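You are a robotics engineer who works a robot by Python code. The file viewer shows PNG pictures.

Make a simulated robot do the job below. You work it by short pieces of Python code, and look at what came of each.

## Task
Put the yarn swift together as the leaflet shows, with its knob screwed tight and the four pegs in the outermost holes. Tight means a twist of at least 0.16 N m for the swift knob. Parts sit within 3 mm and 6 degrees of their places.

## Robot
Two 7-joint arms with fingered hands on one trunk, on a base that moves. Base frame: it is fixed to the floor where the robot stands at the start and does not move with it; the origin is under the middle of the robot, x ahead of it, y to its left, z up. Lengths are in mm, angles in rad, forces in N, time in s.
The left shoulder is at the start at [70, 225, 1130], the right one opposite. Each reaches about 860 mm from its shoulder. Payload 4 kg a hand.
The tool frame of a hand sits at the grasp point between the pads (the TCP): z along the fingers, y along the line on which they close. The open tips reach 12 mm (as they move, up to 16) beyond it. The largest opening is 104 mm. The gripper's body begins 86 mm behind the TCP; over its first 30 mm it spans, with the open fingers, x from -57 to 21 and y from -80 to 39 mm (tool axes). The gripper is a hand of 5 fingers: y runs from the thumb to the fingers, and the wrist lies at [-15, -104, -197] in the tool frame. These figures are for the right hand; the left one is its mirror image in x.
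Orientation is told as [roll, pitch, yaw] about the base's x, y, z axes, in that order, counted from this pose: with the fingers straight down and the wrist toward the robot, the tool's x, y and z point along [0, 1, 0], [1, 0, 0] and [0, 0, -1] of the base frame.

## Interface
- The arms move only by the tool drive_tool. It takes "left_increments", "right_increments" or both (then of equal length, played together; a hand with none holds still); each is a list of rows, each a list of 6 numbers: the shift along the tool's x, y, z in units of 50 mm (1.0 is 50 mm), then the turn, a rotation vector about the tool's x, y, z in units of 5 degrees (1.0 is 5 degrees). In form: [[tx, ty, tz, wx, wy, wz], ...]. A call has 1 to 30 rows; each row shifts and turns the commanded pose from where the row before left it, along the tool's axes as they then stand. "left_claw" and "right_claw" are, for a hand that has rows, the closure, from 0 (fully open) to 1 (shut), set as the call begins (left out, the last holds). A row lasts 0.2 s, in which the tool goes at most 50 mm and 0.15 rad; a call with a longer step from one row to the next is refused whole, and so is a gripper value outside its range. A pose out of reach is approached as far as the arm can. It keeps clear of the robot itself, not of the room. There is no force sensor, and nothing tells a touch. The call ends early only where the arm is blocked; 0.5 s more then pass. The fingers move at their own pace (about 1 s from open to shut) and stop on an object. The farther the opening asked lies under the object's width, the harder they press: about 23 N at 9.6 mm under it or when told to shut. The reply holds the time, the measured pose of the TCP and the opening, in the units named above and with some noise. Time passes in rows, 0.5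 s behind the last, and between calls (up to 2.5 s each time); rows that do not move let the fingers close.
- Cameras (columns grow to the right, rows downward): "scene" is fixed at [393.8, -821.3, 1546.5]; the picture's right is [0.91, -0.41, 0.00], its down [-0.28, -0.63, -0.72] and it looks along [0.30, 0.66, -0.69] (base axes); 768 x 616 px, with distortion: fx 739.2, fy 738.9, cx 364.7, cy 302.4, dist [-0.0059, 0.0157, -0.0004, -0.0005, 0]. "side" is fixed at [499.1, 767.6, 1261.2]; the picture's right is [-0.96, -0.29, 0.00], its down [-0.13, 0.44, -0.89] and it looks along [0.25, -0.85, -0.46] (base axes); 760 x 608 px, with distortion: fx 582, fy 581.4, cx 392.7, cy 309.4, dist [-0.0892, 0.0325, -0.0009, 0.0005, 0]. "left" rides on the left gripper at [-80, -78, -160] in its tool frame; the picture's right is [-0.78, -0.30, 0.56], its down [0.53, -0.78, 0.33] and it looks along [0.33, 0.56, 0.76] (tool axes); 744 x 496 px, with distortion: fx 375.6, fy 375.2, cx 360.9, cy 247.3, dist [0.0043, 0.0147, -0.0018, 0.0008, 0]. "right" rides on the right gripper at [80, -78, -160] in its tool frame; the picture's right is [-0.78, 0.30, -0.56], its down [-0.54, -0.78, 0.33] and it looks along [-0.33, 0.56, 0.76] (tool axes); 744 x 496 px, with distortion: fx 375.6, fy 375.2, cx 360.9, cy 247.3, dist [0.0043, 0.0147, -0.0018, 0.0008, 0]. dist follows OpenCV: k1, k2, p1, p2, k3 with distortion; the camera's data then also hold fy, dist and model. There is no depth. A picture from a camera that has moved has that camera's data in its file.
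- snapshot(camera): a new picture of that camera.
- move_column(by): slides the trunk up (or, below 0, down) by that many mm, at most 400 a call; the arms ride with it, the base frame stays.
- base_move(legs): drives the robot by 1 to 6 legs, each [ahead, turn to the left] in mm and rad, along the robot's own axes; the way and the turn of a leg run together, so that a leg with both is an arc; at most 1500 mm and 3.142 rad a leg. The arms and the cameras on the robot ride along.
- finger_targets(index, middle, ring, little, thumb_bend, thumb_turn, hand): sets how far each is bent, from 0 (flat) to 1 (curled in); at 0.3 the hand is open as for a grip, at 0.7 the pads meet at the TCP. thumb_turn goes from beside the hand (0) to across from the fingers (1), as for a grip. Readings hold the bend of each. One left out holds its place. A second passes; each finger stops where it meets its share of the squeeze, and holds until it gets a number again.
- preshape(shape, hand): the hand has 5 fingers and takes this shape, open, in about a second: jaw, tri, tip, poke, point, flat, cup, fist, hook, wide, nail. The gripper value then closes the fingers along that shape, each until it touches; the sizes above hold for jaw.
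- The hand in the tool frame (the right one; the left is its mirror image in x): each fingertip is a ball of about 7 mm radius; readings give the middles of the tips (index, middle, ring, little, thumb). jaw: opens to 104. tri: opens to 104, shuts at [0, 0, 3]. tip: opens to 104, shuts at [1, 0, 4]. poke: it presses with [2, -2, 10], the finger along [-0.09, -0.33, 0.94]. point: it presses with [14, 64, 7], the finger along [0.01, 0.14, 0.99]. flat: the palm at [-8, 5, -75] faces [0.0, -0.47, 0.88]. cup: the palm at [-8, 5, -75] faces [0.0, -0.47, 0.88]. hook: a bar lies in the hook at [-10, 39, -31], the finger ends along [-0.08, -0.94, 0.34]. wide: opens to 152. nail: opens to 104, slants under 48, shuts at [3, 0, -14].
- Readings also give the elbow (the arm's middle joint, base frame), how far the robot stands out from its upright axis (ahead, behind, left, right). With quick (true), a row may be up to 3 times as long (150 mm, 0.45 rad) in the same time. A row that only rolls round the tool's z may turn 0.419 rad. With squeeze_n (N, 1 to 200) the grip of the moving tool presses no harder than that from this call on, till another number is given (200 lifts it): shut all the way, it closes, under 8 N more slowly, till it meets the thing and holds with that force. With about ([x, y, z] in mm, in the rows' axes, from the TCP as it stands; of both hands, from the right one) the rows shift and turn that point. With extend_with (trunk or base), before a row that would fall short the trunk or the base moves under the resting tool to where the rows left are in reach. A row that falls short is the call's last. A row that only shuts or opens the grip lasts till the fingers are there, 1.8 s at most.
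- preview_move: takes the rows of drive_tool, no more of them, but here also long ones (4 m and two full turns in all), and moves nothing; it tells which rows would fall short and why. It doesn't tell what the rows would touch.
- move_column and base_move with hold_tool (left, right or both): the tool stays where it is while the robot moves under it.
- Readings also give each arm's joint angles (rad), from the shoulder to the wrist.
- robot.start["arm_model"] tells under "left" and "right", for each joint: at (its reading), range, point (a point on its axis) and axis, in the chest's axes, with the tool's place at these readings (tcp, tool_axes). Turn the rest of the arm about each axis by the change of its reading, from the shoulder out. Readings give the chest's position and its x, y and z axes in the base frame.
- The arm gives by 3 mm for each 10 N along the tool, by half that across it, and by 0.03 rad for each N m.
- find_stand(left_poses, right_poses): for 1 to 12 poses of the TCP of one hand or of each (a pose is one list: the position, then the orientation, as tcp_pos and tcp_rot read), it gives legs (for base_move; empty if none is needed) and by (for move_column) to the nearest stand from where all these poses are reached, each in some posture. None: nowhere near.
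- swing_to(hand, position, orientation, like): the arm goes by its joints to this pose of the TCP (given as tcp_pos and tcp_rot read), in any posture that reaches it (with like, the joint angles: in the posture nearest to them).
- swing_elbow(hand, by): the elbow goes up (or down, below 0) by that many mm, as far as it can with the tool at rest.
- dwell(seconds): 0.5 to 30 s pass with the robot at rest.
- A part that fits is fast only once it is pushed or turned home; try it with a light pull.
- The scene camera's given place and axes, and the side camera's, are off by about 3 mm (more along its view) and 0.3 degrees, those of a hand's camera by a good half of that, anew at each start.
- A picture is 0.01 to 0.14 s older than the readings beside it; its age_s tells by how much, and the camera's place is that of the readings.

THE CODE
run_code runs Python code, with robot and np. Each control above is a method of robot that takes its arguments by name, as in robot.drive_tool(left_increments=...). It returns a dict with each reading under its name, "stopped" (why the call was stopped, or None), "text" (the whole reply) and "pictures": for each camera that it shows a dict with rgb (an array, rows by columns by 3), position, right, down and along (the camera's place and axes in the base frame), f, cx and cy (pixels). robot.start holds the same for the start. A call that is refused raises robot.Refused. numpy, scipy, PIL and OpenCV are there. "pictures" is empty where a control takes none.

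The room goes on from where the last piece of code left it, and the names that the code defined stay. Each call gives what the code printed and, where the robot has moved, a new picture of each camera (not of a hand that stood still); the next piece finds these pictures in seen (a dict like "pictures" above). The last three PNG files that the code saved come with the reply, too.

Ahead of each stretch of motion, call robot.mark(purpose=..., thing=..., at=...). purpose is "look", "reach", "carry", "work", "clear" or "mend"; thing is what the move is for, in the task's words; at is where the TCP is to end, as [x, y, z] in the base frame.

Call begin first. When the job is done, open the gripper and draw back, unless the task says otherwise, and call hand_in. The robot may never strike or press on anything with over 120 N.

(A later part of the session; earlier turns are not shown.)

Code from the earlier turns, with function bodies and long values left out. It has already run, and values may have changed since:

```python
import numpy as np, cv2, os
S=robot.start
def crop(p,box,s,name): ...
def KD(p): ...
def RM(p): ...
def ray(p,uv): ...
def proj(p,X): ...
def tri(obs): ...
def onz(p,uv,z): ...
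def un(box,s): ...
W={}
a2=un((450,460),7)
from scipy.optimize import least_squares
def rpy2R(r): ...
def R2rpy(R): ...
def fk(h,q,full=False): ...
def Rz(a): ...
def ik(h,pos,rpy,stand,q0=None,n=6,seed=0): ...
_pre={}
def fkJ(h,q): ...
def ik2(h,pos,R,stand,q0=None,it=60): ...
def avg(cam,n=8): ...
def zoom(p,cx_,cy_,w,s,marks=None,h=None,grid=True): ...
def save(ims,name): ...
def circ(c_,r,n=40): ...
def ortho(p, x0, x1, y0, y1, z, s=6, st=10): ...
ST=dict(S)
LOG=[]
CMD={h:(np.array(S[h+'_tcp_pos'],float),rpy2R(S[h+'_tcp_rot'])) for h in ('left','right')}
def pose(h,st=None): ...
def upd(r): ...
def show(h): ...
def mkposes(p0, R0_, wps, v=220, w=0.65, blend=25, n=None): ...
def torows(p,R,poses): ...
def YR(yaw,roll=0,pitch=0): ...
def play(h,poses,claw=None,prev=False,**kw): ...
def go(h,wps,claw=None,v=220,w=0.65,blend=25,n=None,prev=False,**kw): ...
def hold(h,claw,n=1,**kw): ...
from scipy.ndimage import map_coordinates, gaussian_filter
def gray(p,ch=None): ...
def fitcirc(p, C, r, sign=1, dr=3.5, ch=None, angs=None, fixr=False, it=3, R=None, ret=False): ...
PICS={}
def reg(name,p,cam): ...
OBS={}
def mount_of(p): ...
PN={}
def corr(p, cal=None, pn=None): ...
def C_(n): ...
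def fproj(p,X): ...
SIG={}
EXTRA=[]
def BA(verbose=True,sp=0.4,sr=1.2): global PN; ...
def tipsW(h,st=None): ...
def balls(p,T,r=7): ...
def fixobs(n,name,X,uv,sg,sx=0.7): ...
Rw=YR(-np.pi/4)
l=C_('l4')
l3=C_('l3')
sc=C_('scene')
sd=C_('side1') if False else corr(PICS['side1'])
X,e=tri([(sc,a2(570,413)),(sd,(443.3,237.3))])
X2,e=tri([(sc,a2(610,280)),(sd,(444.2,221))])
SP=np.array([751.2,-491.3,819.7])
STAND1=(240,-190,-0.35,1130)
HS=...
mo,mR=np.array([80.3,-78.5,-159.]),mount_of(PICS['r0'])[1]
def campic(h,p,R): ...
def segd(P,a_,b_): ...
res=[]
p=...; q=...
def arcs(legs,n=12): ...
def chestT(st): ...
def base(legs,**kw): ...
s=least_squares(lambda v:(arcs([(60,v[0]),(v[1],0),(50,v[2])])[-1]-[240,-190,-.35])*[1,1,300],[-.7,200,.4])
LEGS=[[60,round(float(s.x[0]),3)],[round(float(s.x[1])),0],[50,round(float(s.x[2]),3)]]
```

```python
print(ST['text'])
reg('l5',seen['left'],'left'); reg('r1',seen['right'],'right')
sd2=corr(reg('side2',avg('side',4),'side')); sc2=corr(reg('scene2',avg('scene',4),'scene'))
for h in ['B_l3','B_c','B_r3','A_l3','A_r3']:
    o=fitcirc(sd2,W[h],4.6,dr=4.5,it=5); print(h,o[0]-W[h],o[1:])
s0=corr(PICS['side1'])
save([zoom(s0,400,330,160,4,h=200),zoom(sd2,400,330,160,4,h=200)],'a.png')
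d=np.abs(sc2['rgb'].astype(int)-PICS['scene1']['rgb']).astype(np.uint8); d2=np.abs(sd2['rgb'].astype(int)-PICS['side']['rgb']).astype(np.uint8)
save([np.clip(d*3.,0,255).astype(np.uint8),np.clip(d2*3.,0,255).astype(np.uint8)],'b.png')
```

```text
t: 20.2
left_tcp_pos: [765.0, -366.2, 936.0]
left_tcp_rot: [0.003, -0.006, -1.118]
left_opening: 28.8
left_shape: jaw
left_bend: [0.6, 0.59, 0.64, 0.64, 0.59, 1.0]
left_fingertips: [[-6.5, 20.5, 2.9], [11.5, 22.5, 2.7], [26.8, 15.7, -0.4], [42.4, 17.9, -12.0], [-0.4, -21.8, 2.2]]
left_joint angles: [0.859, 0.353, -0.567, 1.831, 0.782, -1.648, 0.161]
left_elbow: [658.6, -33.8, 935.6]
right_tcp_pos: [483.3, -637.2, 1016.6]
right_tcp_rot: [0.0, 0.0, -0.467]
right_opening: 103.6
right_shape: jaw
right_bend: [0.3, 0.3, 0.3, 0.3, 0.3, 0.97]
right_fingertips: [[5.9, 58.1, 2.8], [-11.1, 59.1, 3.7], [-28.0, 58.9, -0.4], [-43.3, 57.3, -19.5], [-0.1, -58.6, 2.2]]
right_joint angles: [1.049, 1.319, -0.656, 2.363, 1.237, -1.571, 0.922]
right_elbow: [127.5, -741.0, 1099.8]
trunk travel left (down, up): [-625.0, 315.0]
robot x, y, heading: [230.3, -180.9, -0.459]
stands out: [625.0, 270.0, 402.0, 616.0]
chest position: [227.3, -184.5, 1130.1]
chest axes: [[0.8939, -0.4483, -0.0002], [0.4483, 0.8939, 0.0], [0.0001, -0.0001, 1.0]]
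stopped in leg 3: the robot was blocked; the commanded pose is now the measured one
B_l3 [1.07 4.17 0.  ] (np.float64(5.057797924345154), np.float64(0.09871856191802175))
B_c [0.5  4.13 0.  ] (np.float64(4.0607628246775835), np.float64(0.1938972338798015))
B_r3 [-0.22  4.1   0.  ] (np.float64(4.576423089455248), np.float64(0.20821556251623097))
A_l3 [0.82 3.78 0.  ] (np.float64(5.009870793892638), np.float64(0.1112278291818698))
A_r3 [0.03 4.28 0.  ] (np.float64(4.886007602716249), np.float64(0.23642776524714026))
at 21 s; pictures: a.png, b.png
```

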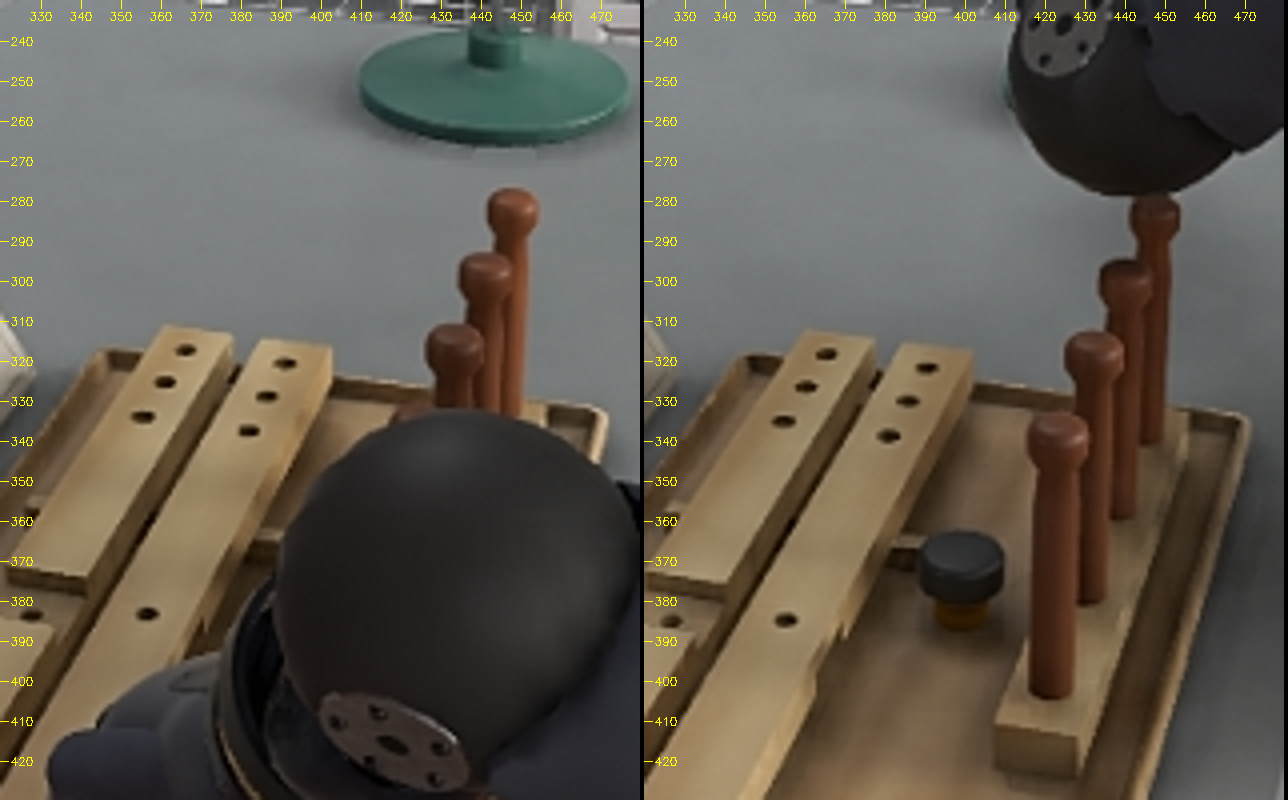

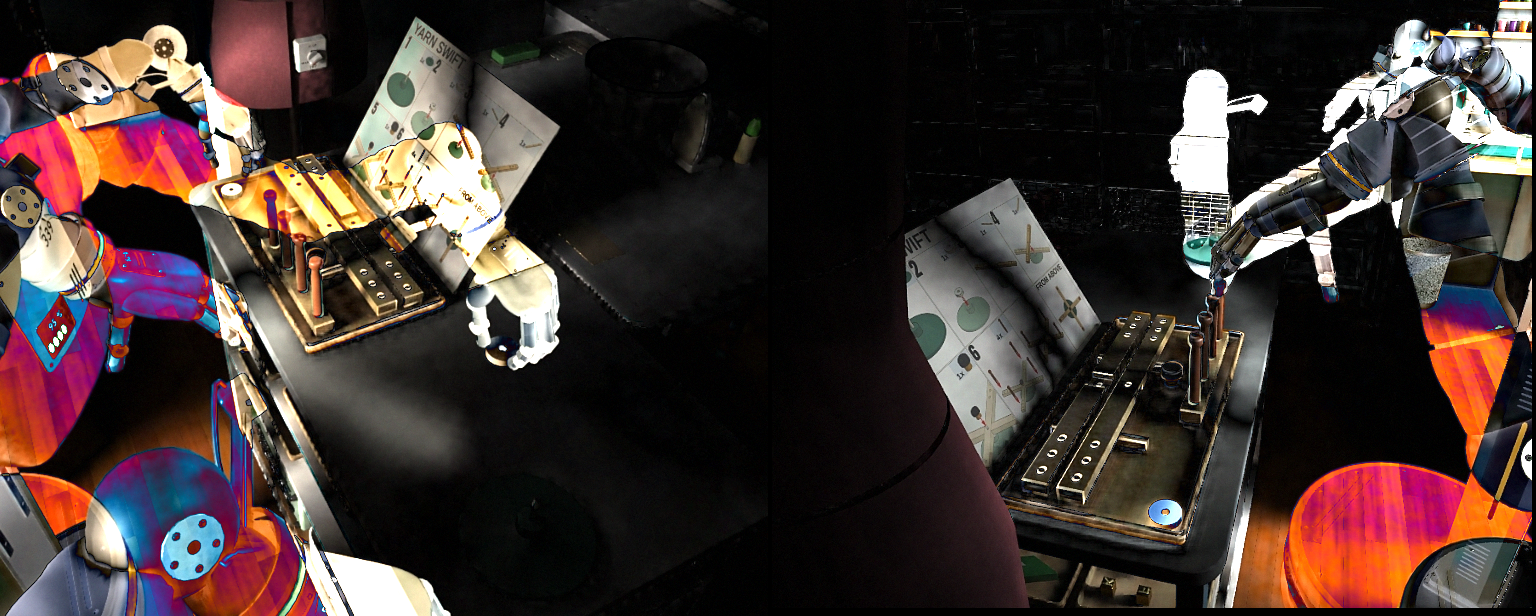

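```python
def stand_now(dz=0):
    c_,R=chestT(ST); return (c_[0],c_[1],np.arctan2(R[1,0],R[0,0]),c_[2]+dz)
def simq(h,q,poses,stand,wts=None):
    x,y,hd,z=stand; Rb=Rz(hd); q=np.array(q,float); rg=_pre[h][-1]; out=[]
    for pos,R in poses:
        p=Rb.T@(pos-[x,y,z]); Rr=Rb.T@R
        for k in range(25):
            T,RT,J,Pp=fkJ(h,q); e=np.r_[p-T,300*cv2.Rodrigues(Rr@RT.T)[0][:,0]]
            if np.linalg.norm(e)<.05: break
            dq=J.T@np.linalg.solve(J@J.T+25*np.eye(6),e); dq*=min(1,.05/np.abs(dq).max())
            q=np.clip(q+dq,rg[:,0],rg[:,1])
        Pw=Pp@Rb.T+[x,y,z]
        out.append(dict(q=q.copy(),err=np.linalg.norm(e),el=Pw[3],wr=Pw[5],sh=Pw[1],m=np.minimum(q-rg[:,0],rg[:,1]-q).min(),pos=pos,R=R))
    return out
o=simq('left',S['left_joint angles'],mkposes(np.array([547.8,174.8,983.2]),YR(0),[((637,312,805),YR(-np.pi/4))]),(0,0,0,1130)); print(o[-1]['q'],o[-1]['el'],LOG[0]['left_joint angles'],LOG[0]['left_elbow'])
o=simq('left',LOG[3]['left_joint angles'],mkposes(np.array([640,304,801.]),Rw,[((625,280,900),YR(-.75)),((560,80,935),YR(-.65))]),(0,0,0,1130)); print(o[-1]['q'],o[-1]['el'],LOG[4]['left_joint angles'],LOG[4]['left_elbow'])
def swivel(h,q,pos,R,stand,dz):
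    q=np.array(q,float); z0=fkJ(h,q)[3][3][2]
    for k in range(400):
        T,RT,J,Pp=fkJ(h,q)
        if (Pp[3][2]-z0-dz)*np.sign(dz)>=0: break
        n=np.linalg.svd(J)[2][-1]; s_=np.sign((fkJ(h,q+.01*n)[3][3][2]-Pp[3][2])*dz)
        q=simq(h,q+.01*s_*n,[(pos,R)],stand)[0]['q']
    return q
PEGTOP=np.array([[649.5,117,872],[651.7,57,872],[654,-3,872],[656,-63,872]])
def armclear(s_,pts=None):
    pts=PEGTOP if pts is None else pts
    return min(segd(pts,s_['sh'],s_['el']).min(),segd(pts,s_['el'],s_['wr']).min())
for dz,de in [(0,100),(60,0),(60,70),(80,100)]:
    stn=stand_now(dz); p,R=CMD['left']; p=p+[0,0,dz]; q=np.array(ST['left_joint angles'])
    if de: q=swivel('left',q,p,R,stn,de)
    print('trunk',dz,'elbow',de)
    for name,wps in [('spindle',[((751,-491,850),YR(-1.3)),((751,-491,783),YR(-1.3))]),('A',[((760,-400,930),YR(-1.0)),((793,156,930),YR(.036)),((793,156,770),YR(.036))]),('A place',[((793,156,900),YR(.036)),((751,-456,870),YR(0)),((751,-456,800),YR(0))]),('B',[((751,-400,930),YR(0)),((748,156,930),YR(.036)),((748,156,770),YR(.036))]),('B place',[((760,156,900),YR(.036)),((770,-330,900),YR(0)),((786,-491,870),YR(-1.57)),((786,-491,800),YR(-1.57))])]:
        ps=mkposes(p,R,wps); o=simq('left',q,ps,stn); q=o[-1]['q']; p,R=ps[-1]
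        print('  ',name,'err',round(max(x['err'] for x in o),1),'margin',round(min(x['m'] for x in o),2),'clear',round(min(armclear(x) for x in o)),'el',o[-1]['el'],q)
```

```text
[ 0.73  0.57 -0.29  1.22  1.07 -1.36 -0.73] [271.18 397.21 932.19] [0.74, 0.595, -0.344, 1.215, 1.112, -1.328, -0.709] [272.2, 404.2, 940.6]
[ 0.85  0.35 -0.56  1.83  0.78 -1.66  0.16] [317.55 328.26 936.92] [0.855, 0.354, -0.567, 1.831, 0.782, -1.648, 0.161] [317.9, 327.3, 939.3]
trunk 0 elbow 100
   spindle err 0.0 margin 0.67 clear 109 el [676.25 -81.9  977.84] [ 1.06  0.26 -1.24  1.32  0.96 -0.97  0.16]
   A err 0.0 margin 0.21 clear 112 el [ 489.62  298.8  1166.66] [ 0.94  1.82 -1.64  1.98  0.55 -0.53  1.4 ]
   A place err 0.0 margin 0.13 clear 123 el [ 665.05 -131.03  987.16] [ 1.11  0.12 -1.36  1.4   0.45 -1.69  1.63]
   B err 0.0 margin 0.01 clear 108 el [ 454.03  307.52 1169.84] [ 1.09  1.92 -1.84  2.11  0.42 -0.56  1.46]
   B place err 0.0 margin 0.12 clear 117 el [ 686.51  -98.06 1008.5 ] [ 1.17  0.23 -1.26  1.08  1.36 -0.95 -0.39]
trunk 60 elbow 0
   spindle err 0.0 margin 0.38 clear 106 el [ 604.3  -106.92  955.36] [ 0.74  0.08 -0.8   1.2   0.65 -1.07 -0.16]
   A err 0.0 margin 0.23 clear 91 el [380.49 195.46 935.01] [-0.44  0.55  0.62  1.86  0.58 -1.09  0.19]
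   A place err 0.0 margin 0.12 clear 97 el [ 549.92 -152.33  935.28] [ 0.63 -0.11 -0.77  1.3  -0.25 -1.61  1.18]
   B err 16.5 margin 0.0 clear 97 el [347.54 113.5  888.4 ] [-0.35  0.25  0.82  1.99  0.52 -1.24 -0.12]
   B place err 0.0 margin 0.1 clear 106 el [ 604.15 -147.26  975.41] [ 0.81 -0.04 -0.51  0.96  0.75 -1.2  -0.72]
trunk 60 elbow 70
   spindle err 0.0 margin 0.6 clear 128 el [648.   -89.42 996.59] [ 0.91  0.2  -1.14  1.2   0.86 -0.91  0.03]
   A err 0.0 margin 0.23 clear 114 el [ 529.01  285.29 1206.47] [ 0.63  1.69 -1.52  1.86  0.21 -0.48  1.77]
   A place err 0.0 margin 0.19 clear 123 el [ 635.41 -130.54 1000.56] [ 0.94  0.08 -1.28  1.3   0.26 -1.6   1.57]
   B err 0.0 margin 0.06 clear 108 el [ 507.74  293.51 1216.66] [ 0.81  1.76 -1.77  1.99  0.03 -0.53  1.91]
   B place err 0.0 margin 0.16 clear 117 el [ 670.26 -108.18 1040.63] [ 1.08  0.18 -1.25  0.96  1.35 -0.87 -0.5 ]
trunk 80 elbow 100
   spindle err 0.0 margin 0.61 clear 158 el [ 655.89  -90.55 1028.01] [ 0.96  0.21 -1.28  1.16  0.93 -0.81  0.08]
   A err 0.0 margin 0.25 clear 114 el [ 535.43  282.68 1211.86] [ 0.74  1.64 -1.65  1.82  0.15 -0.48  1.83]
   A place err 0.0 margin 0.25 clear 123 el [ 640.9  -131.98 1028.79] [ 0.98  0.08 -1.38  1.26  0.33 -1.54  1.64]
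   B err 0.0 margin 0.1 clear 108 el [ 515.64  291.31 1221.87] [ 0.9   1.71 -1.9   1.94 -0.03 -0.53  1.97]
   B place err 0.0 margin 0.19 clear 117 el [ 671.31 -112.74 1065.6 ] [ 1.1   0.17 -1.37  0.9   1.46 -0.79 -0.54]
at 21 s; pictures: none, as the robot has not moved
```

```python
def column(by,**kw):
    z0=ST['chest position'][2]; r=upd(robot.move_column(by=by,**kw)); dz=ST['chest position'][2]-z0
    for h in CMD:
        if kw.get('hold_tool') in (h,'both'): continue
        CMD[h]=(CMD[h][0]+[0,0,by],CMD[h][1])
    print('column',dz,r['stopped']); return r
OBST=[PEGTOP]
def check(h,poses,quiet=False):
    o=simq(h,ST[h+'_joint angles'],poses,stand_now()); pts=np.vstack(OBST)
    d=dict(err=max(x['err'] for x in o),m=min(x['m'] for x in o),cl=min(armclear(x,pts) for x in o),elz=min(x['el'][2] for x in o))
    if not quiet: print('check',h,len(poses),{k:round(float(v),2) for k,v in d.items()},'end el',o[-1]['el'],o[-1]['q'])
    return d
def play2(pl,pr,cl=None,cr=None,**kw):
    n=max(len(pl),len(pr)); pl=pl+[pl[-1]]*(n-len(pl)); pr=pr+[pr[-1]]*(n-len(pr)); assert n<=30
    a_=dict(left_increments=torows(*CMD['left'],pl),right_increments=torows(*CMD['right'],pr),**kw)
    if cl is not None: a_['left_claw']=cl
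    if cr is not None: a_['right_claw']=cr
    r=upd(robot.drive_tool(**a_))
    if r['stopped']: print('STOPPED',r['stopped']); CMD['left']=pose('left'); CMD['right']=pose('right')
    else: CMD['left']=pl[-1]; CMD['right']=pr[-1]
    show('left'); show('right'); return r
CMD['left']=pose('left'); CMD['right']=pose('right')
robot.mark(purpose='mend',thing='left elbow, clear of the pegs',at=[765,-366,996])
column(60); r=upd(robot.swing_elbow(hand='left',by=70)); print(r['stopped'],r['left_elbow']); show('left')
pl=mkposes(*CMD['left'],[((751,-490,900),YR(-1.28)),((751,-492,872),YR(-1.3))],v=150,n=12)
pr=mkposes(*CMD['right'],[((583,-623,828),YR(.79))],n=12)
c1=check('left',pl);c2=check('right',pr)
if c1['err']<1 and c2['err']<1 and c1['cl']>95:
    robot.mark(purpose='carry',thing='washer',at=[751,-491,783])
    play2(pl,pr)
```

```text
column 59.5 None
None [696.6, 17.6, 1066.5]
t 23.6 left pos [ 764.9 -365.8  995.9] rpy [0.006, -0.006, -1.119] open 29.4 stopped None | meas-cmd [-0.1  0.4 -0.1] [0.0013, -0.0027, -0.001]
   tips [[-6.5, 20.5, 2.9], [11.0, 22.5, 3.2], [26.8, 15.7, -0.4], [42.4, 17.9, -12.0], [-1.0, -22.4, 2.5]] q [ 1.09  0.58 -0.92  1.83  1.   -1.4   0.36] chest [228.5, -184.9, 1190.1]
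check left 12 {'err': 0.04, 'm': 0.61, 'cl': 157.63, 'elz': 1027.13} end el [ 670.28  -87.07 1027.13] [ 1.02  0.24 -1.09  1.36  0.9  -1.1   0.12]
check right 12 {'err': 0.02, 'm': 0.16, 'cl': 666.2, 'elz': 1046.68} end el [ 210.37 -714.4  1046.68] [ 0.75  0.94 -0.93  1.62  1.59 -1.06 -0.84]
t 26.5 left pos [ 750.6 -489.7  871.2] rpy [0.001, 0.005, -1.294] open 29.0 stopped None | meas-cmd [-0.4  2.3 -0.8] [0.0051, 0.0004, 0.006]
   tips [[-6.5, 20.5, 2.9], [11.0, 22.5, 3.2], [26.8, 15.7, -0.4], [42.4, 17.9, -12.0], [0.0, -21.7, 3.9]] q [ 1.01  0.23 -1.08  1.36  0.89 -1.11  0.11] chest [228.5, -184.9, 1190.1]
t 26.5 right pos [ 581.3 -622.   827.1] rpy [0.005, -0.002, 0.788] open 103.6 stopped None | meas-cmd [-1.7  1.  -0.9] [0.0049, 0.0021, -0.002]
   tips [[5.9, 58.1, 2.8], [-11.1, 59.1, 3.7], [-28.0, 58.9, -0.4], [-43.3, 57.3, -19.5], [-0.1, -58.6, 2.2]] q [ 0.74  0.93 -0.91  1.63  1.58 -1.07 -0.84] chest [228.5, -184.9, 1190.1]
at 26 s; pictures: scene, right, left, side
```

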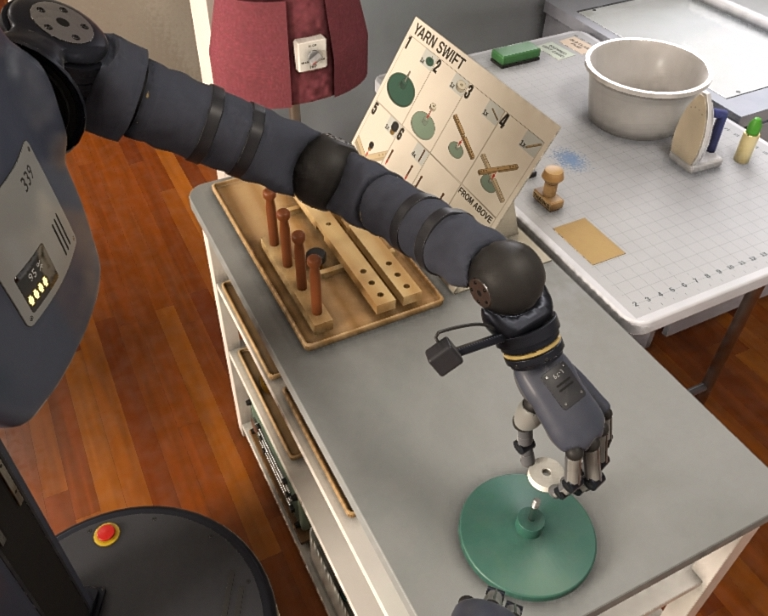

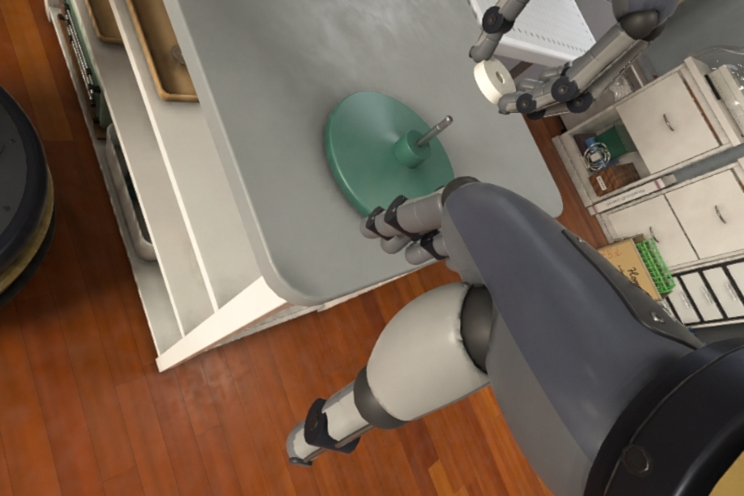

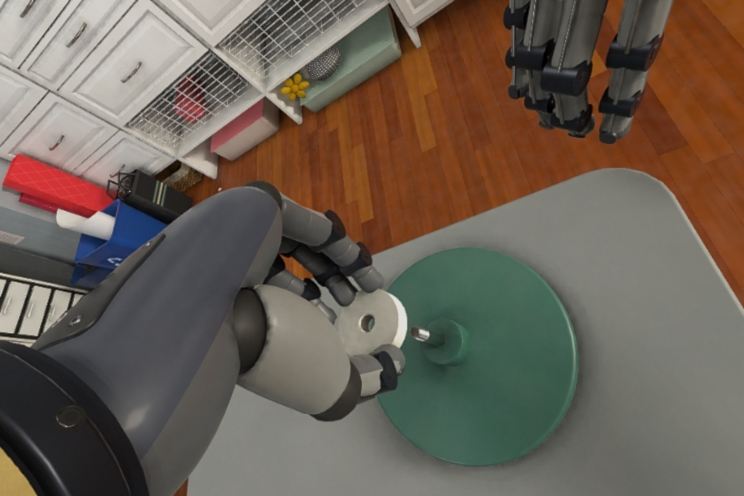

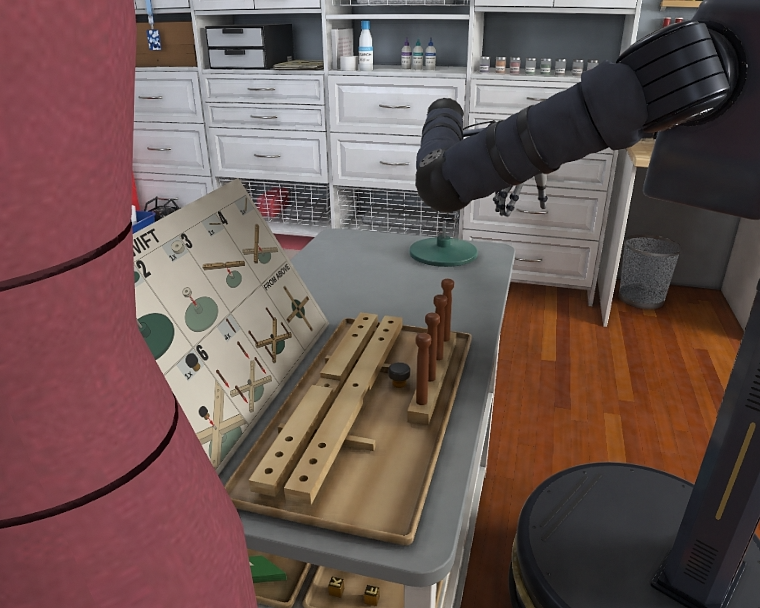

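```python
reg('l6',seen['left'],'left'); reg('r2',seen['right'],'right'); reg('scene3',avg('scene',4),'scene')
l=C_('l6'); rr=C_('r2'); s3=C_('scene3')
for n in ('l2','l4','l5','l6','r1','r2'): m=mount_of(PICS[n]); print(n,m[0],np.round(m[1][2],4).tolist())
save([zoom(l,400,330,150,8,h=110)],'a.png')
save([zoom(rr,455,115,130,7),zoom(s3,540,495,90,7)],'b.png')
save([zoom(C_('l5'),482,212,60,10),zoom(C_('r1'),84,88,70,10)],'c.png')
```

```text
l2 [ -79.17  -79.2  -158.65] [0.334, 0.5566, 0.7607]
l4 [ -78.32  -79.98 -158.76] [0.3331, 0.5578, 0.7602]
l5 [ -80.23  -80.01 -160.22] [0.3329, 0.5566, 0.7612]
l6 [ -80.06  -76.3  -160.6 ] [0.3336, 0.5563, 0.7611]
r1 [  78.93  -79.78 -159.4 ] [-0.3331, 0.5559, 0.7616]
r2 [  79.99  -77.47 -160.36] [-0.3328, 0.5547, 0.7626]
at 26 s; pictures: a.png, b.png, c.png
```

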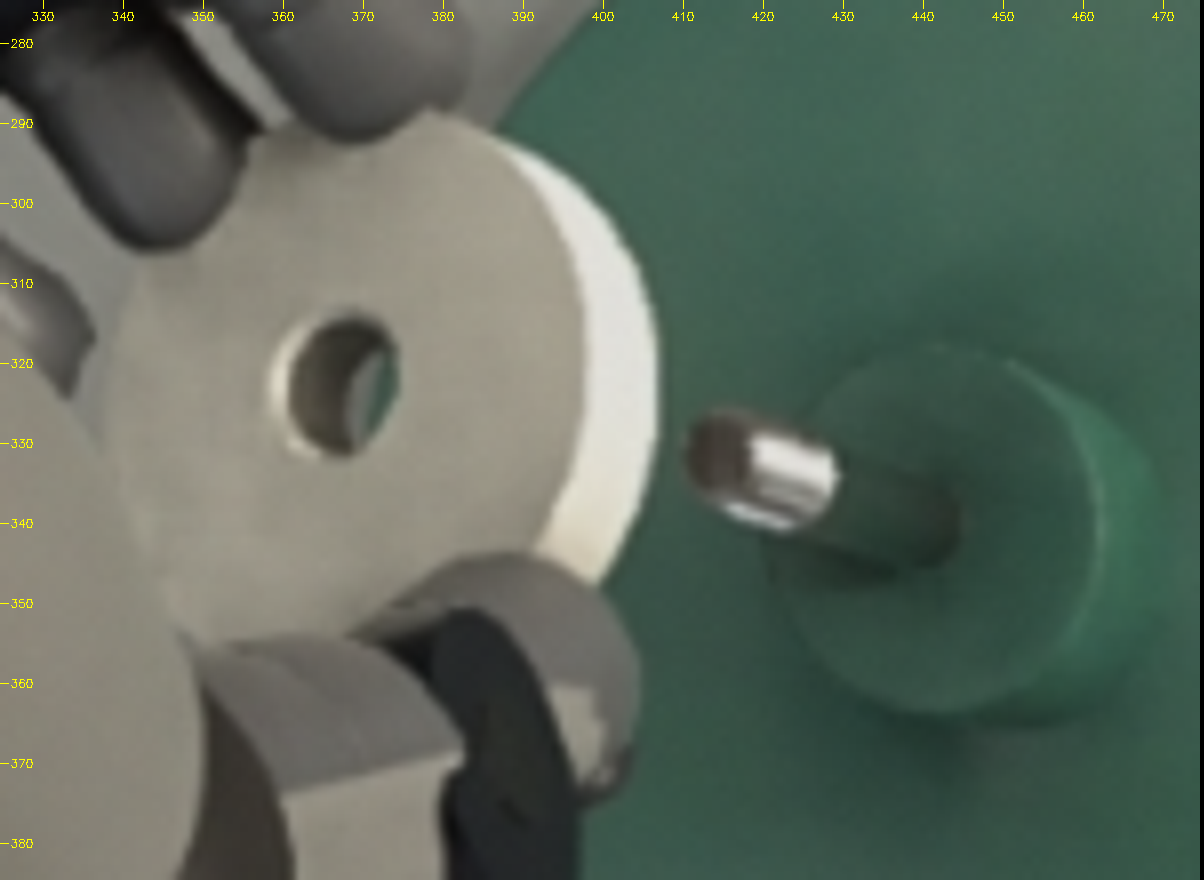

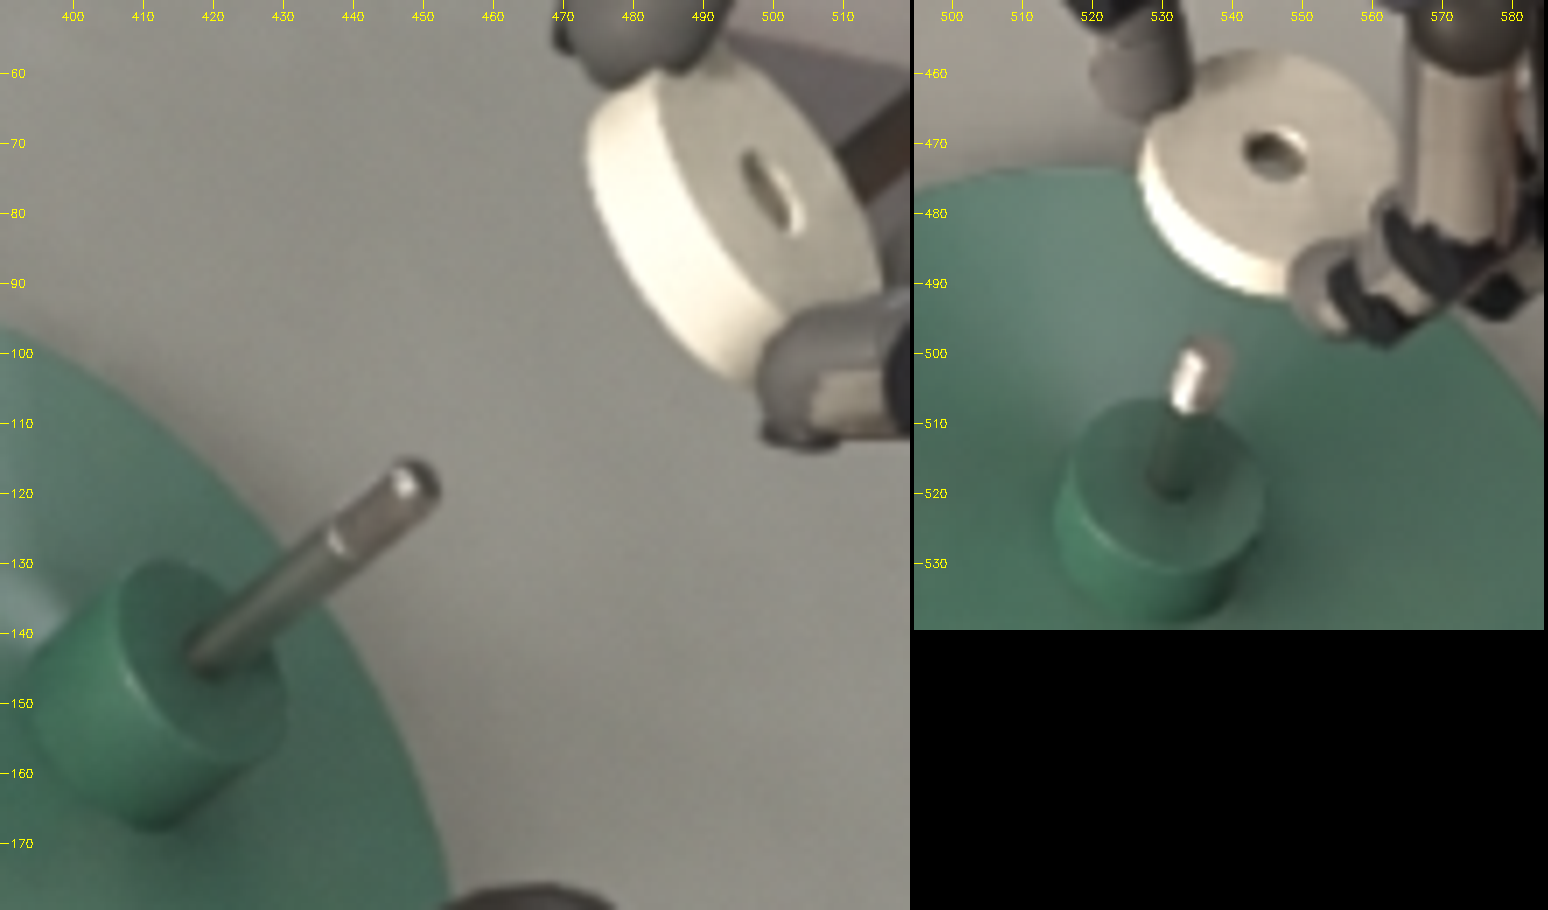

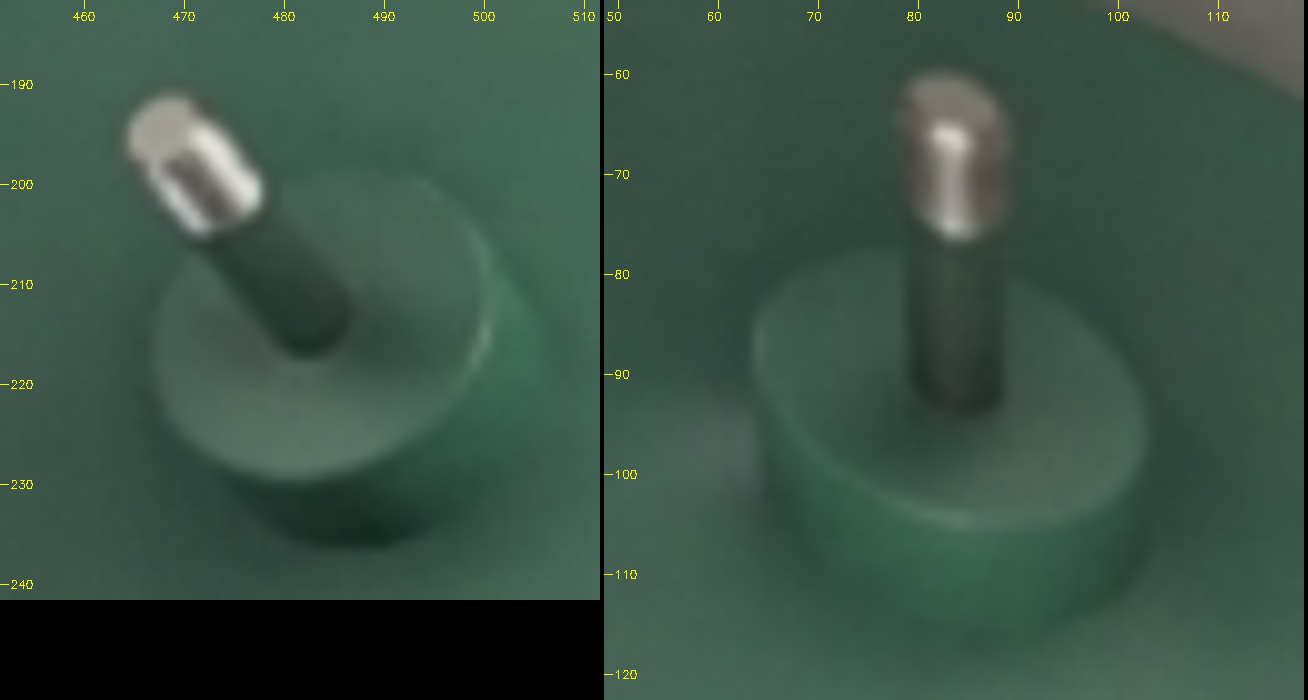

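```python
W['tip']=SP.copy(); W['hub']=np.array([751,-491.3,779.7])
for n,uv in {'l6':(414.3,331.3),'r2':(449.5,118),'scene':(536.5,500.3),'l5':(467.8,194.4),'r1':(83.2,62.8)}.items(): OBS[n,'tip']=np.array(uv); SIG[n,'tip']=.4
OBS['side','tip']=np.array((444.2,221)); SIG['side','tip']=.7
OBS['side','hub']=np.array((443.3,237.3)); SIG['side','hub']=.5
ims=[]
for n,uv in {'l6':(440.7,340.7),'r2':(418.5,143.7),'scene':(531,518.5),'l5':(483.5,214),'r1':(83.5,91.5)}.items():
    p=C_(n); o=fitcirc(p,onz(p,uv,779.7),16,sign=0,dr=1.8,ch=(0,1,0),it=2); print(n,o,proj(p,o[0]))
    OBS[n,'hub']=proj(p,o[0]); SIG[n,'hub']=.35; ims.append(zoom(p,*uv,50,6,[proj(p,circ(o[0],o[1]))]))
save(ims,'a.png')
W['wh'],e=tri([(l,(366.5,322.5)),(rr,(500,77)),(s3,(546,472))]); print(W['wh'],e)
ims=[]
for n in ('l6','r2','scene3'):
    p=C_(n); uv={'l6':(366.5,322.5),'r2':(500,77),'scene3':(546,472)}[n]
    OBS[n,'wh']=np.array(uv); SIG[n,'wh']=.35
EXTRA.append(lambda X:(X['tip']-X['hub'])[:2]/.15)
BA()
for k in ('tip','hub','wh'): print(k,W[k],BA.sd[k])
ims=[]
for n in ('l6','r2','scene3'):
    p=C_(n); w=W['wh']; uv=proj(p,w)
    ims.append(zoom(p,*uv,90 if n=='l6' else 60,7 if n=='l6' else 8,[proj(p,circ(w,19)),proj(p,circ(w,4.8,16)),(proj(p,circ(w-[0,0,10],19)),(0,255,0)),(proj(p,circ(w-[0,0,10],4.3,16)),(0,255,0))]))
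save(ims,'b.png')
```

```text
l6 (array([ 752.12, -492.81,  779.7 ]), np.float64(15.535115142101532), np.float64(0.3283093603033427)) [440.02 340.33]
r2 (array([ 752.93, -492.15,  779.7 ]), np.float64(15.389301604193001), np.float64(0.21826570464226513)) [418.91 143.93]
scene (array([ 750.93, -491.34,  779.7 ]), np.float64(15.750057769929484), np.float64(0.11877066167433625)) [530.48 518.62]
l5 (array([ 750.22, -491.42,  779.7 ]), np.float64(15.758154623238168), np.float64(0.11698791197937286)) [483.56 213.57]
r1 (array([ 751.96, -491.2 ,  779.7 ]), np.float64(15.785935347481905), np.float64(0.1696249738993716)) [83.56 91.38]
[ 754.89 -490.25  870.44] [[0.8, -0.1], [-0.2, -0.7], [0.6, 0.1]]
cal scene [-2.23 -2.14  4.31  1.98 -0.65  5.94]
cal side [ 1.    0.86  3.67  0.28 -0.69  0.46]
cal left [-1.95 -1.44 -1.59  2.38 -0.44  2.12]
cal right [ 0.77 -0.24  2.26 -0.3  -2.5  -0.65]
pn l0 [-0.29 -0.18  0.11 -0.66  0.29  0.23]
pn r0 [ 0.08  0.01  0.09  0.2  -0.43 -0.16]
pn l1 [ 0.18  0.11 -0.15  0.63  0.32 -0.19]
pn l5 [ 0.44 -0.24  0.24 -0.61 -0.66  0.53]
pn r1 [-0.07 -0.13 -0.08 -0.33  0.29 -0.21]
pn l6 [-0.3   0.36 -0.2   0.24  0.22 -0.01]
pn r2 [-0.07  0.05 -0.02 -0.04  0.1   0.18]
res scene 0.19 0.7
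res side 0.14 0.41
res l0 0.06 0.14
res r0 0.03 0.05
res l1 0.06 0.09
res l6 0.14 0.28
res r2 0.3 0.57
res l5 0.35 0.66
res r1 0.11 0.2
res scene3 0.09 0.12
res ('tip', 'l1', (np.float64(-5.4), np.float64(31.4), np.float64(3.9))) 1.04 1.35
res ('tip', 'l1', (np.float64(11.1), np.float64(31.6), np.float64(3.8))) 1.21 1.68
res ('tip', 'l1', (np.float64(27.4), np.float64(31.6), np.float64(-0.1))) 0.49 0.63
res ('tip', 'l1', (np.float64(0.3), np.float64(-30.4), np.float64(2.6))) 2.97 3.61
res ('tip', 'l0', (np.float64(-6.1), np.float64(57.7), np.float64(2.9))) 0.31 0.35
res ('tip', 'l0', (np.float64(11.1), np.float64(59.4), np.float64(4.6))) 0.69 0.85
tip [ 751.55 -492.22  820.18] [0.59 0.5  0.92]
hub [ 751.51 -492.21  780.02] [0.59 0.5  0.97]
wh [ 755.54 -490.03  869.49] [0.67 0.52 0.92]
at 26 s; pictures: a.png, b.png
```

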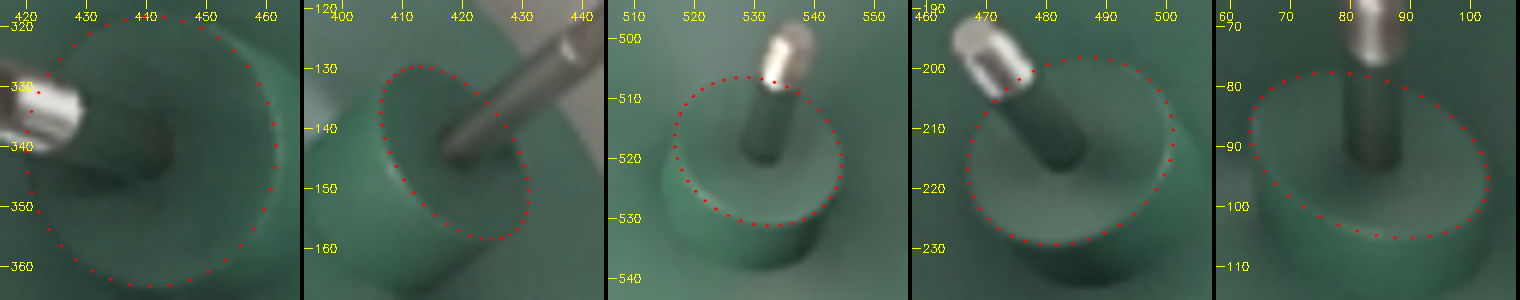

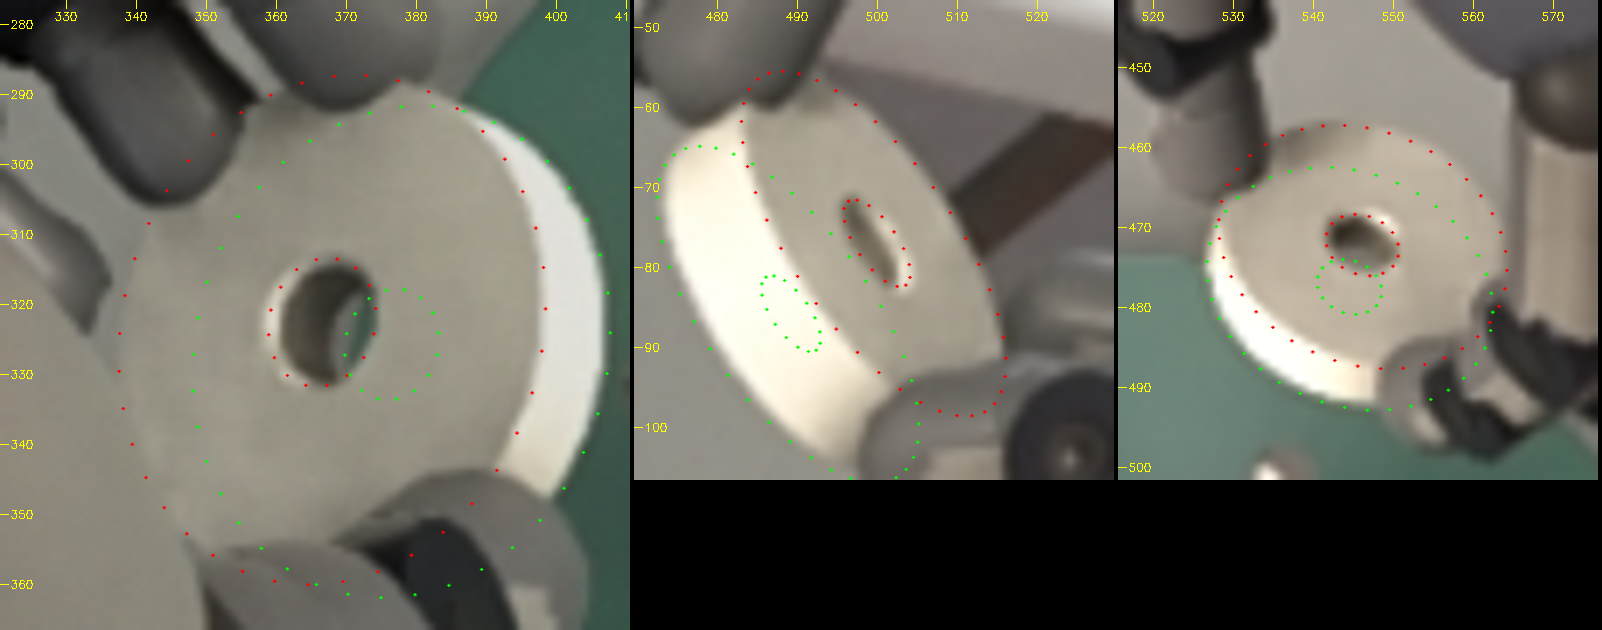

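```python
def toolcam(p):
    # tool pose as implied by the camera's place
    h=p['cam']; o_,R_=MNT[h]; R=RM(p).T@R_; return np.array(p['position'])-R@o_,R
MNT={}
for h,ns in (('left',['l0','l1','l2','l4','l5','l6']),('right',['r0','r1','r2'])):
    ms=[mount_of(PICS[n]) for n in ns]; u,_,vt=np.linalg.svd(np.mean([m[1] for m in ms],0))
    MNT[h]=(np.array([-80 if h=='left' else 80,-78,-160.]),u@vt)
tp,tR=toolcam(PICS['l6']); WH_T=tR.T@(W['wh']-tp); print(tp,WH_T,tp-CMD['left'][0])
d=np.r_[(W['tip']-W['wh'])[:2],-35]
p0,R_=CMD['left']
r=go('left',[(p0+d*[1,1,.5],R_),(p0+d,R_)],v=60,blend=8)
def snap3(tag,cams=('left','right','scene')):
    out=[]
    for c_ in cams:
        p=robot.snapshot(camera=c_)['pictures'][c_] if c_ in('left','right') else avg(c_,3)
        reg(tag+c_,p,c_); out.append(corr(PICS[tag+c_]))
    return out
l,rr,s3=snap3('w1'); rr=corr(PICS['w1right'],None,PN['r2'])
tp,tR=toolcam(PICS['w1left']); w=tp+tR@WH_T; print('pred',w,w-W['tip'],'cam-cmd',tp-CMD['left'][0])
ims=[]
for p in (l,rr,s3):
    uv=proj(p,w); ims.append(zoom(p,*uv,80,6,[proj(p,circ(w,19)),proj(p,circ(w,4.8,16)),(proj(p,circ(w-[0,0,10],19)),(0,255,0)),(proj(p,W['tip']),(0,0,255))]))
save(ims,'a.png')
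```

```text
[ 750.83 -491.32  871.68] [4.88 0.06 2.19] [-0.17  0.68 -0.32]
t 27.9 left pos [ 748.5 -492.4  837.3] rpy [0.0, 0.004, -1.304] open 29.1 stopped None | meas-cmd [1.49 1.79 0.3 ] [0.0039, 0.0011, -0.004]
   tips [[-6.5, 20.5, 2.9], [11.0, 22.5, 3.2], [26.8, 15.7, -0.4], [42.4, 17.9, -12.0], [0.0, -21.7, 3.9]] q [ 0.98  0.23 -1.12  1.32  0.87 -1.04  0.1 ] chest [228.4, -184.9, 1189.1]
pred [ 751.37 -491.28  834.73] [-0.18  0.94 14.55] cam-cmd [-0.36  1.66 -0.07]
at 28 s; pictures: scene, left, side, a.png
```

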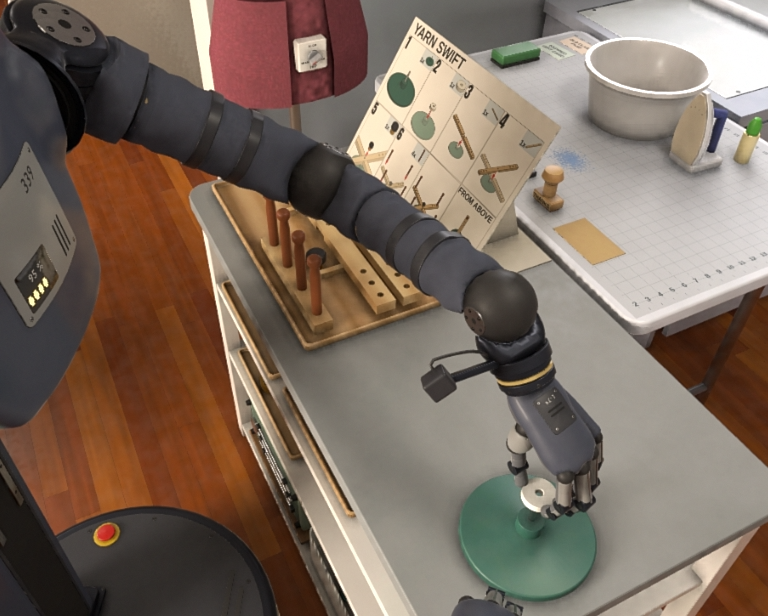

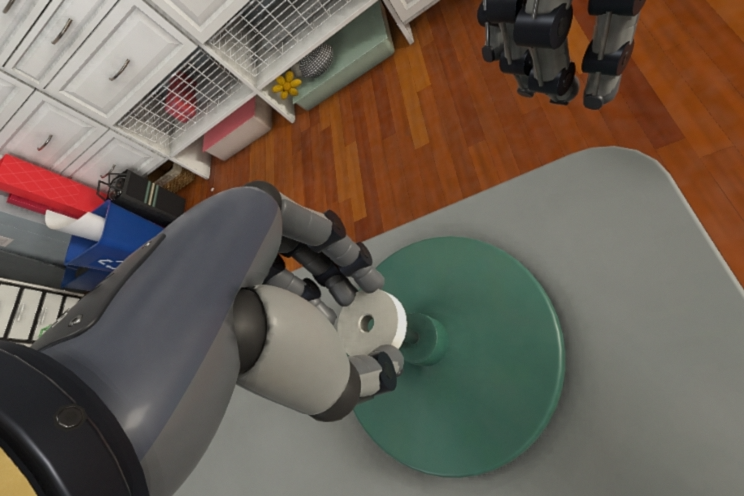

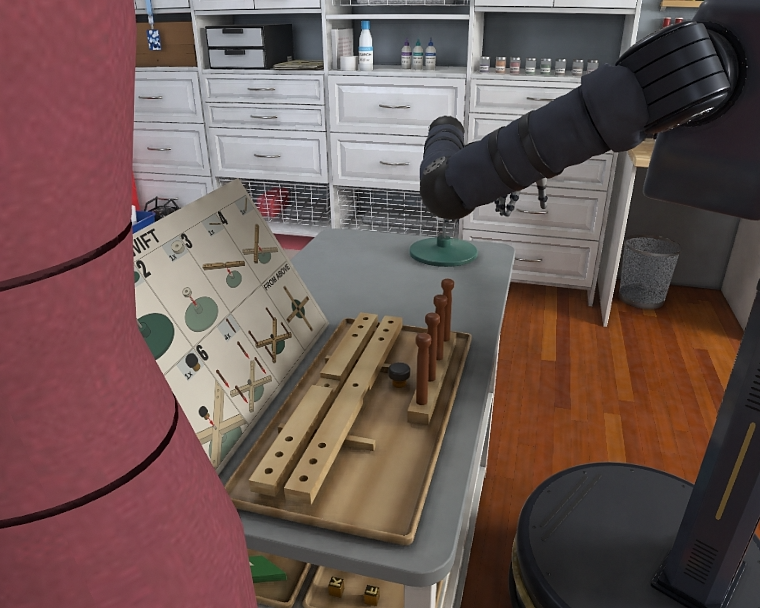

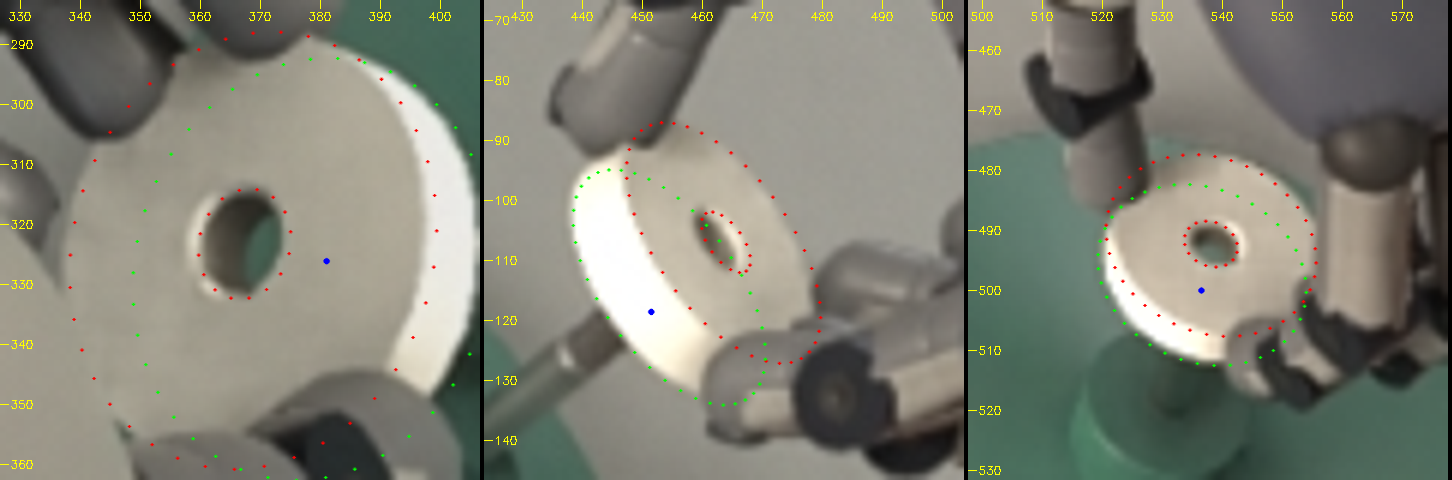

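```python
DISC=dict(r=81.,zb=741.,zt=750.)
def rays(p,UV):
    K,D=KD(p); x=cv2.undistortPointsIter(np.array(UV,float).reshape(-1,1,2),K,D,None,None,(3,30,1e-9))[:,0]
    return np.c_[x,np.ones(len(x))]
def cylres(p,xn,cxy,r,zb,zt):
    R=np.array([p['right'],p['down'],p['along']]); d=xn@R; o=p['position']; s=d[:,:2]/d[:,2:3]
    a0=o[:2]-cxy; dz=np.clip(-(s@a0)/(s*s).sum(1),zb-o[2],zt-o[2]); return np.linalg.norm(a0+s*dz[:,None],axis=1)-r
def disc_pts(p,cxy=None,win=7):
    cxy=W['hub'][:2] if cxy is None else cxy
    P=np.vstack([proj(p,circ([*cxy,z],DISC['r'],120)) for z in (DISC['zb'],DISC['zt'])]).astype(np.float32)
    H=cv2.convexHull(P)[:,0].astype(float); T=np.roll(H,-1,0)-np.roll(H,1,0); N=np.c_[T[:,1],-T[:,0]]; N/=np.linalg.norm(N,axis=1)[:,None]
    N*=np.sign(((H-H.mean(0))*N).sum(1))[:,None]
    im=p['rgb'].astype(float); ch=im[...,1]-im[...,0]; out=[]; s=np.arange(-win,win+.01,.1)
    for h_,n_ in zip(H,N):
        uv=h_+np.outer(s,n_)
        if uv.min()<2 or uv[:,0].max()>im.shape[1]-3 or uv[:,1].max()>im.shape[0]-3: continue
        c_=map_coordinates(ch,[uv[:,1],uv[:,0]],order=1); rch=map_coordinates(im[...,0],[uv[:,1],uv[:,0]],order=1)
        if c_[:15].mean()<14 or abs(c_[-15:].mean())>12 or rch[-15:].mean()<rch[:15].mean()+12: continue
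        g=gaussian_filter(np.gradient(rch),3); j0=np.argmin(gaussian_filter(np.gradient(c_),6)); lo=max(j0-12,0); j=lo+np.argmax(g[lo:j0+13])
        if 10<j<len(s)-10: out.append(uv[j])
    return np.array(out)
names=['l5','l6','r1','r2','scene']; DP={n:disc_pts(C_(n)) for n in names}; XN={n:rays(PICS[n],DP[n]) for n in names}
def f(x): return np.concatenate([cylres(C_(n),XN[n],x[:2],*x[2:5]) for n in names])
s=least_squares(f,[*W['hub'][:2],81,741,750],loss='cauchy',f_scale=.3); print(s.x)
for n in names: e=cylres(C_(n),XN[n],s.x[:2],*s.x[2:]); print(n,len(e),np.percentile(e,[10,50,90]))
DISC.update(r=s.x[2],zb=s.x[3],zt=s.x[4])
def anchor(p,extra=None,sp=.8,sr=1.5,verbose=True):
    # p raw registered picture; returns corrected camera tied to the base's outline
    q=corr(p); U=disc_pts(q); 
    if len(U)<8: print('anchor: few points',len(U)); return q
    xn=rays(p,U); cxy=W['hub'][:2]+DISC.get('off',0)
    def f(x):
        q=corr(p,None,x); e=cylres(q,xn,cxy,DISC['r'],DISC['zb'],DISC['zt'])/.25
        e=np.sign(e)*np.sqrt(np.log1p(e*e))*min(1,np.sqrt(20/len(e)))
        return np.r_[e,x[:3]/sp,x[3:]/sr,extra(q) if extra else []]
    s=least_squares(f,np.zeros(6)); q=corr(p,None,s.x); q['pn']=s.x
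    if verbose: print('anchor',p['cam'],len(U),s.x,'res',np.median(np.abs(cylres(q,xn,cxy,DISC['r'],DISC['zb'],DISC['zt']))).round(2))
    return q
DISC['off']=s.x[:2]-W['hub'][:2]
def meas_w(l,rr,s3,w0):
    obs=[]
    for p,angs in ((l,None),(rr,None),(s3,None)):
        o=fitcirc(p,w0,4.6,sign=1,dr=2.5); obs.append((p,proj(p,o[0])))
    return tri(obs)
la,ra=anchor(PICS['l6']),anchor(PICS['r2']); Xa,e=meas_w(la,ra,C_('scene3'),W['wh']); print('before',Xa-W['tip'],e)
l,rr=anchor(PICS['w1left']),anchor(PICS['w1right']); X,e=meas_w(l,rr,s3,w); print('now',X-W['tip'],e, 'moved',X-Xa)
```

```text
[ 751.7  -491.98   79.75  740.71  751.02]
l5 118 [-0.37  0.01  1.31]
l6 88 [-0.64 -0.02  1.51]
r1 88 [-0.35  0.05  0.43]
r2 78 [-0.59  0.04  0.45]
scene 118 [-0.64  0.02  0.71]
anchor left 93 [ 0.01  0.57  0.07  0.48 -0.08  0.  ] res 0.23
anchor right 79 [-0.23 -0.28  0.11 -0.1  -0.28 -0.06] res 0.17
before [ 4.    2.48 49.02] [[0.1, 0.1], [0.1, 0.1], [-0.0, -0.1]]
anchor left 80 [ 0.71 -0.36 -0.18  0.13 -0.16 -0.01] res 0.19
anchor right 77 [ 0.51 -1.41  0.41 -0.84 -1.13 -1.07] res 0.23
now [ 0.74  0.45 13.85] [[0.6, 0.3], [0.2, -0.3], [0.2, 0.2]] moved [ -3.26  -2.03 -35.17]
at 28 s; pictures: none, as the robot has not moved
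```

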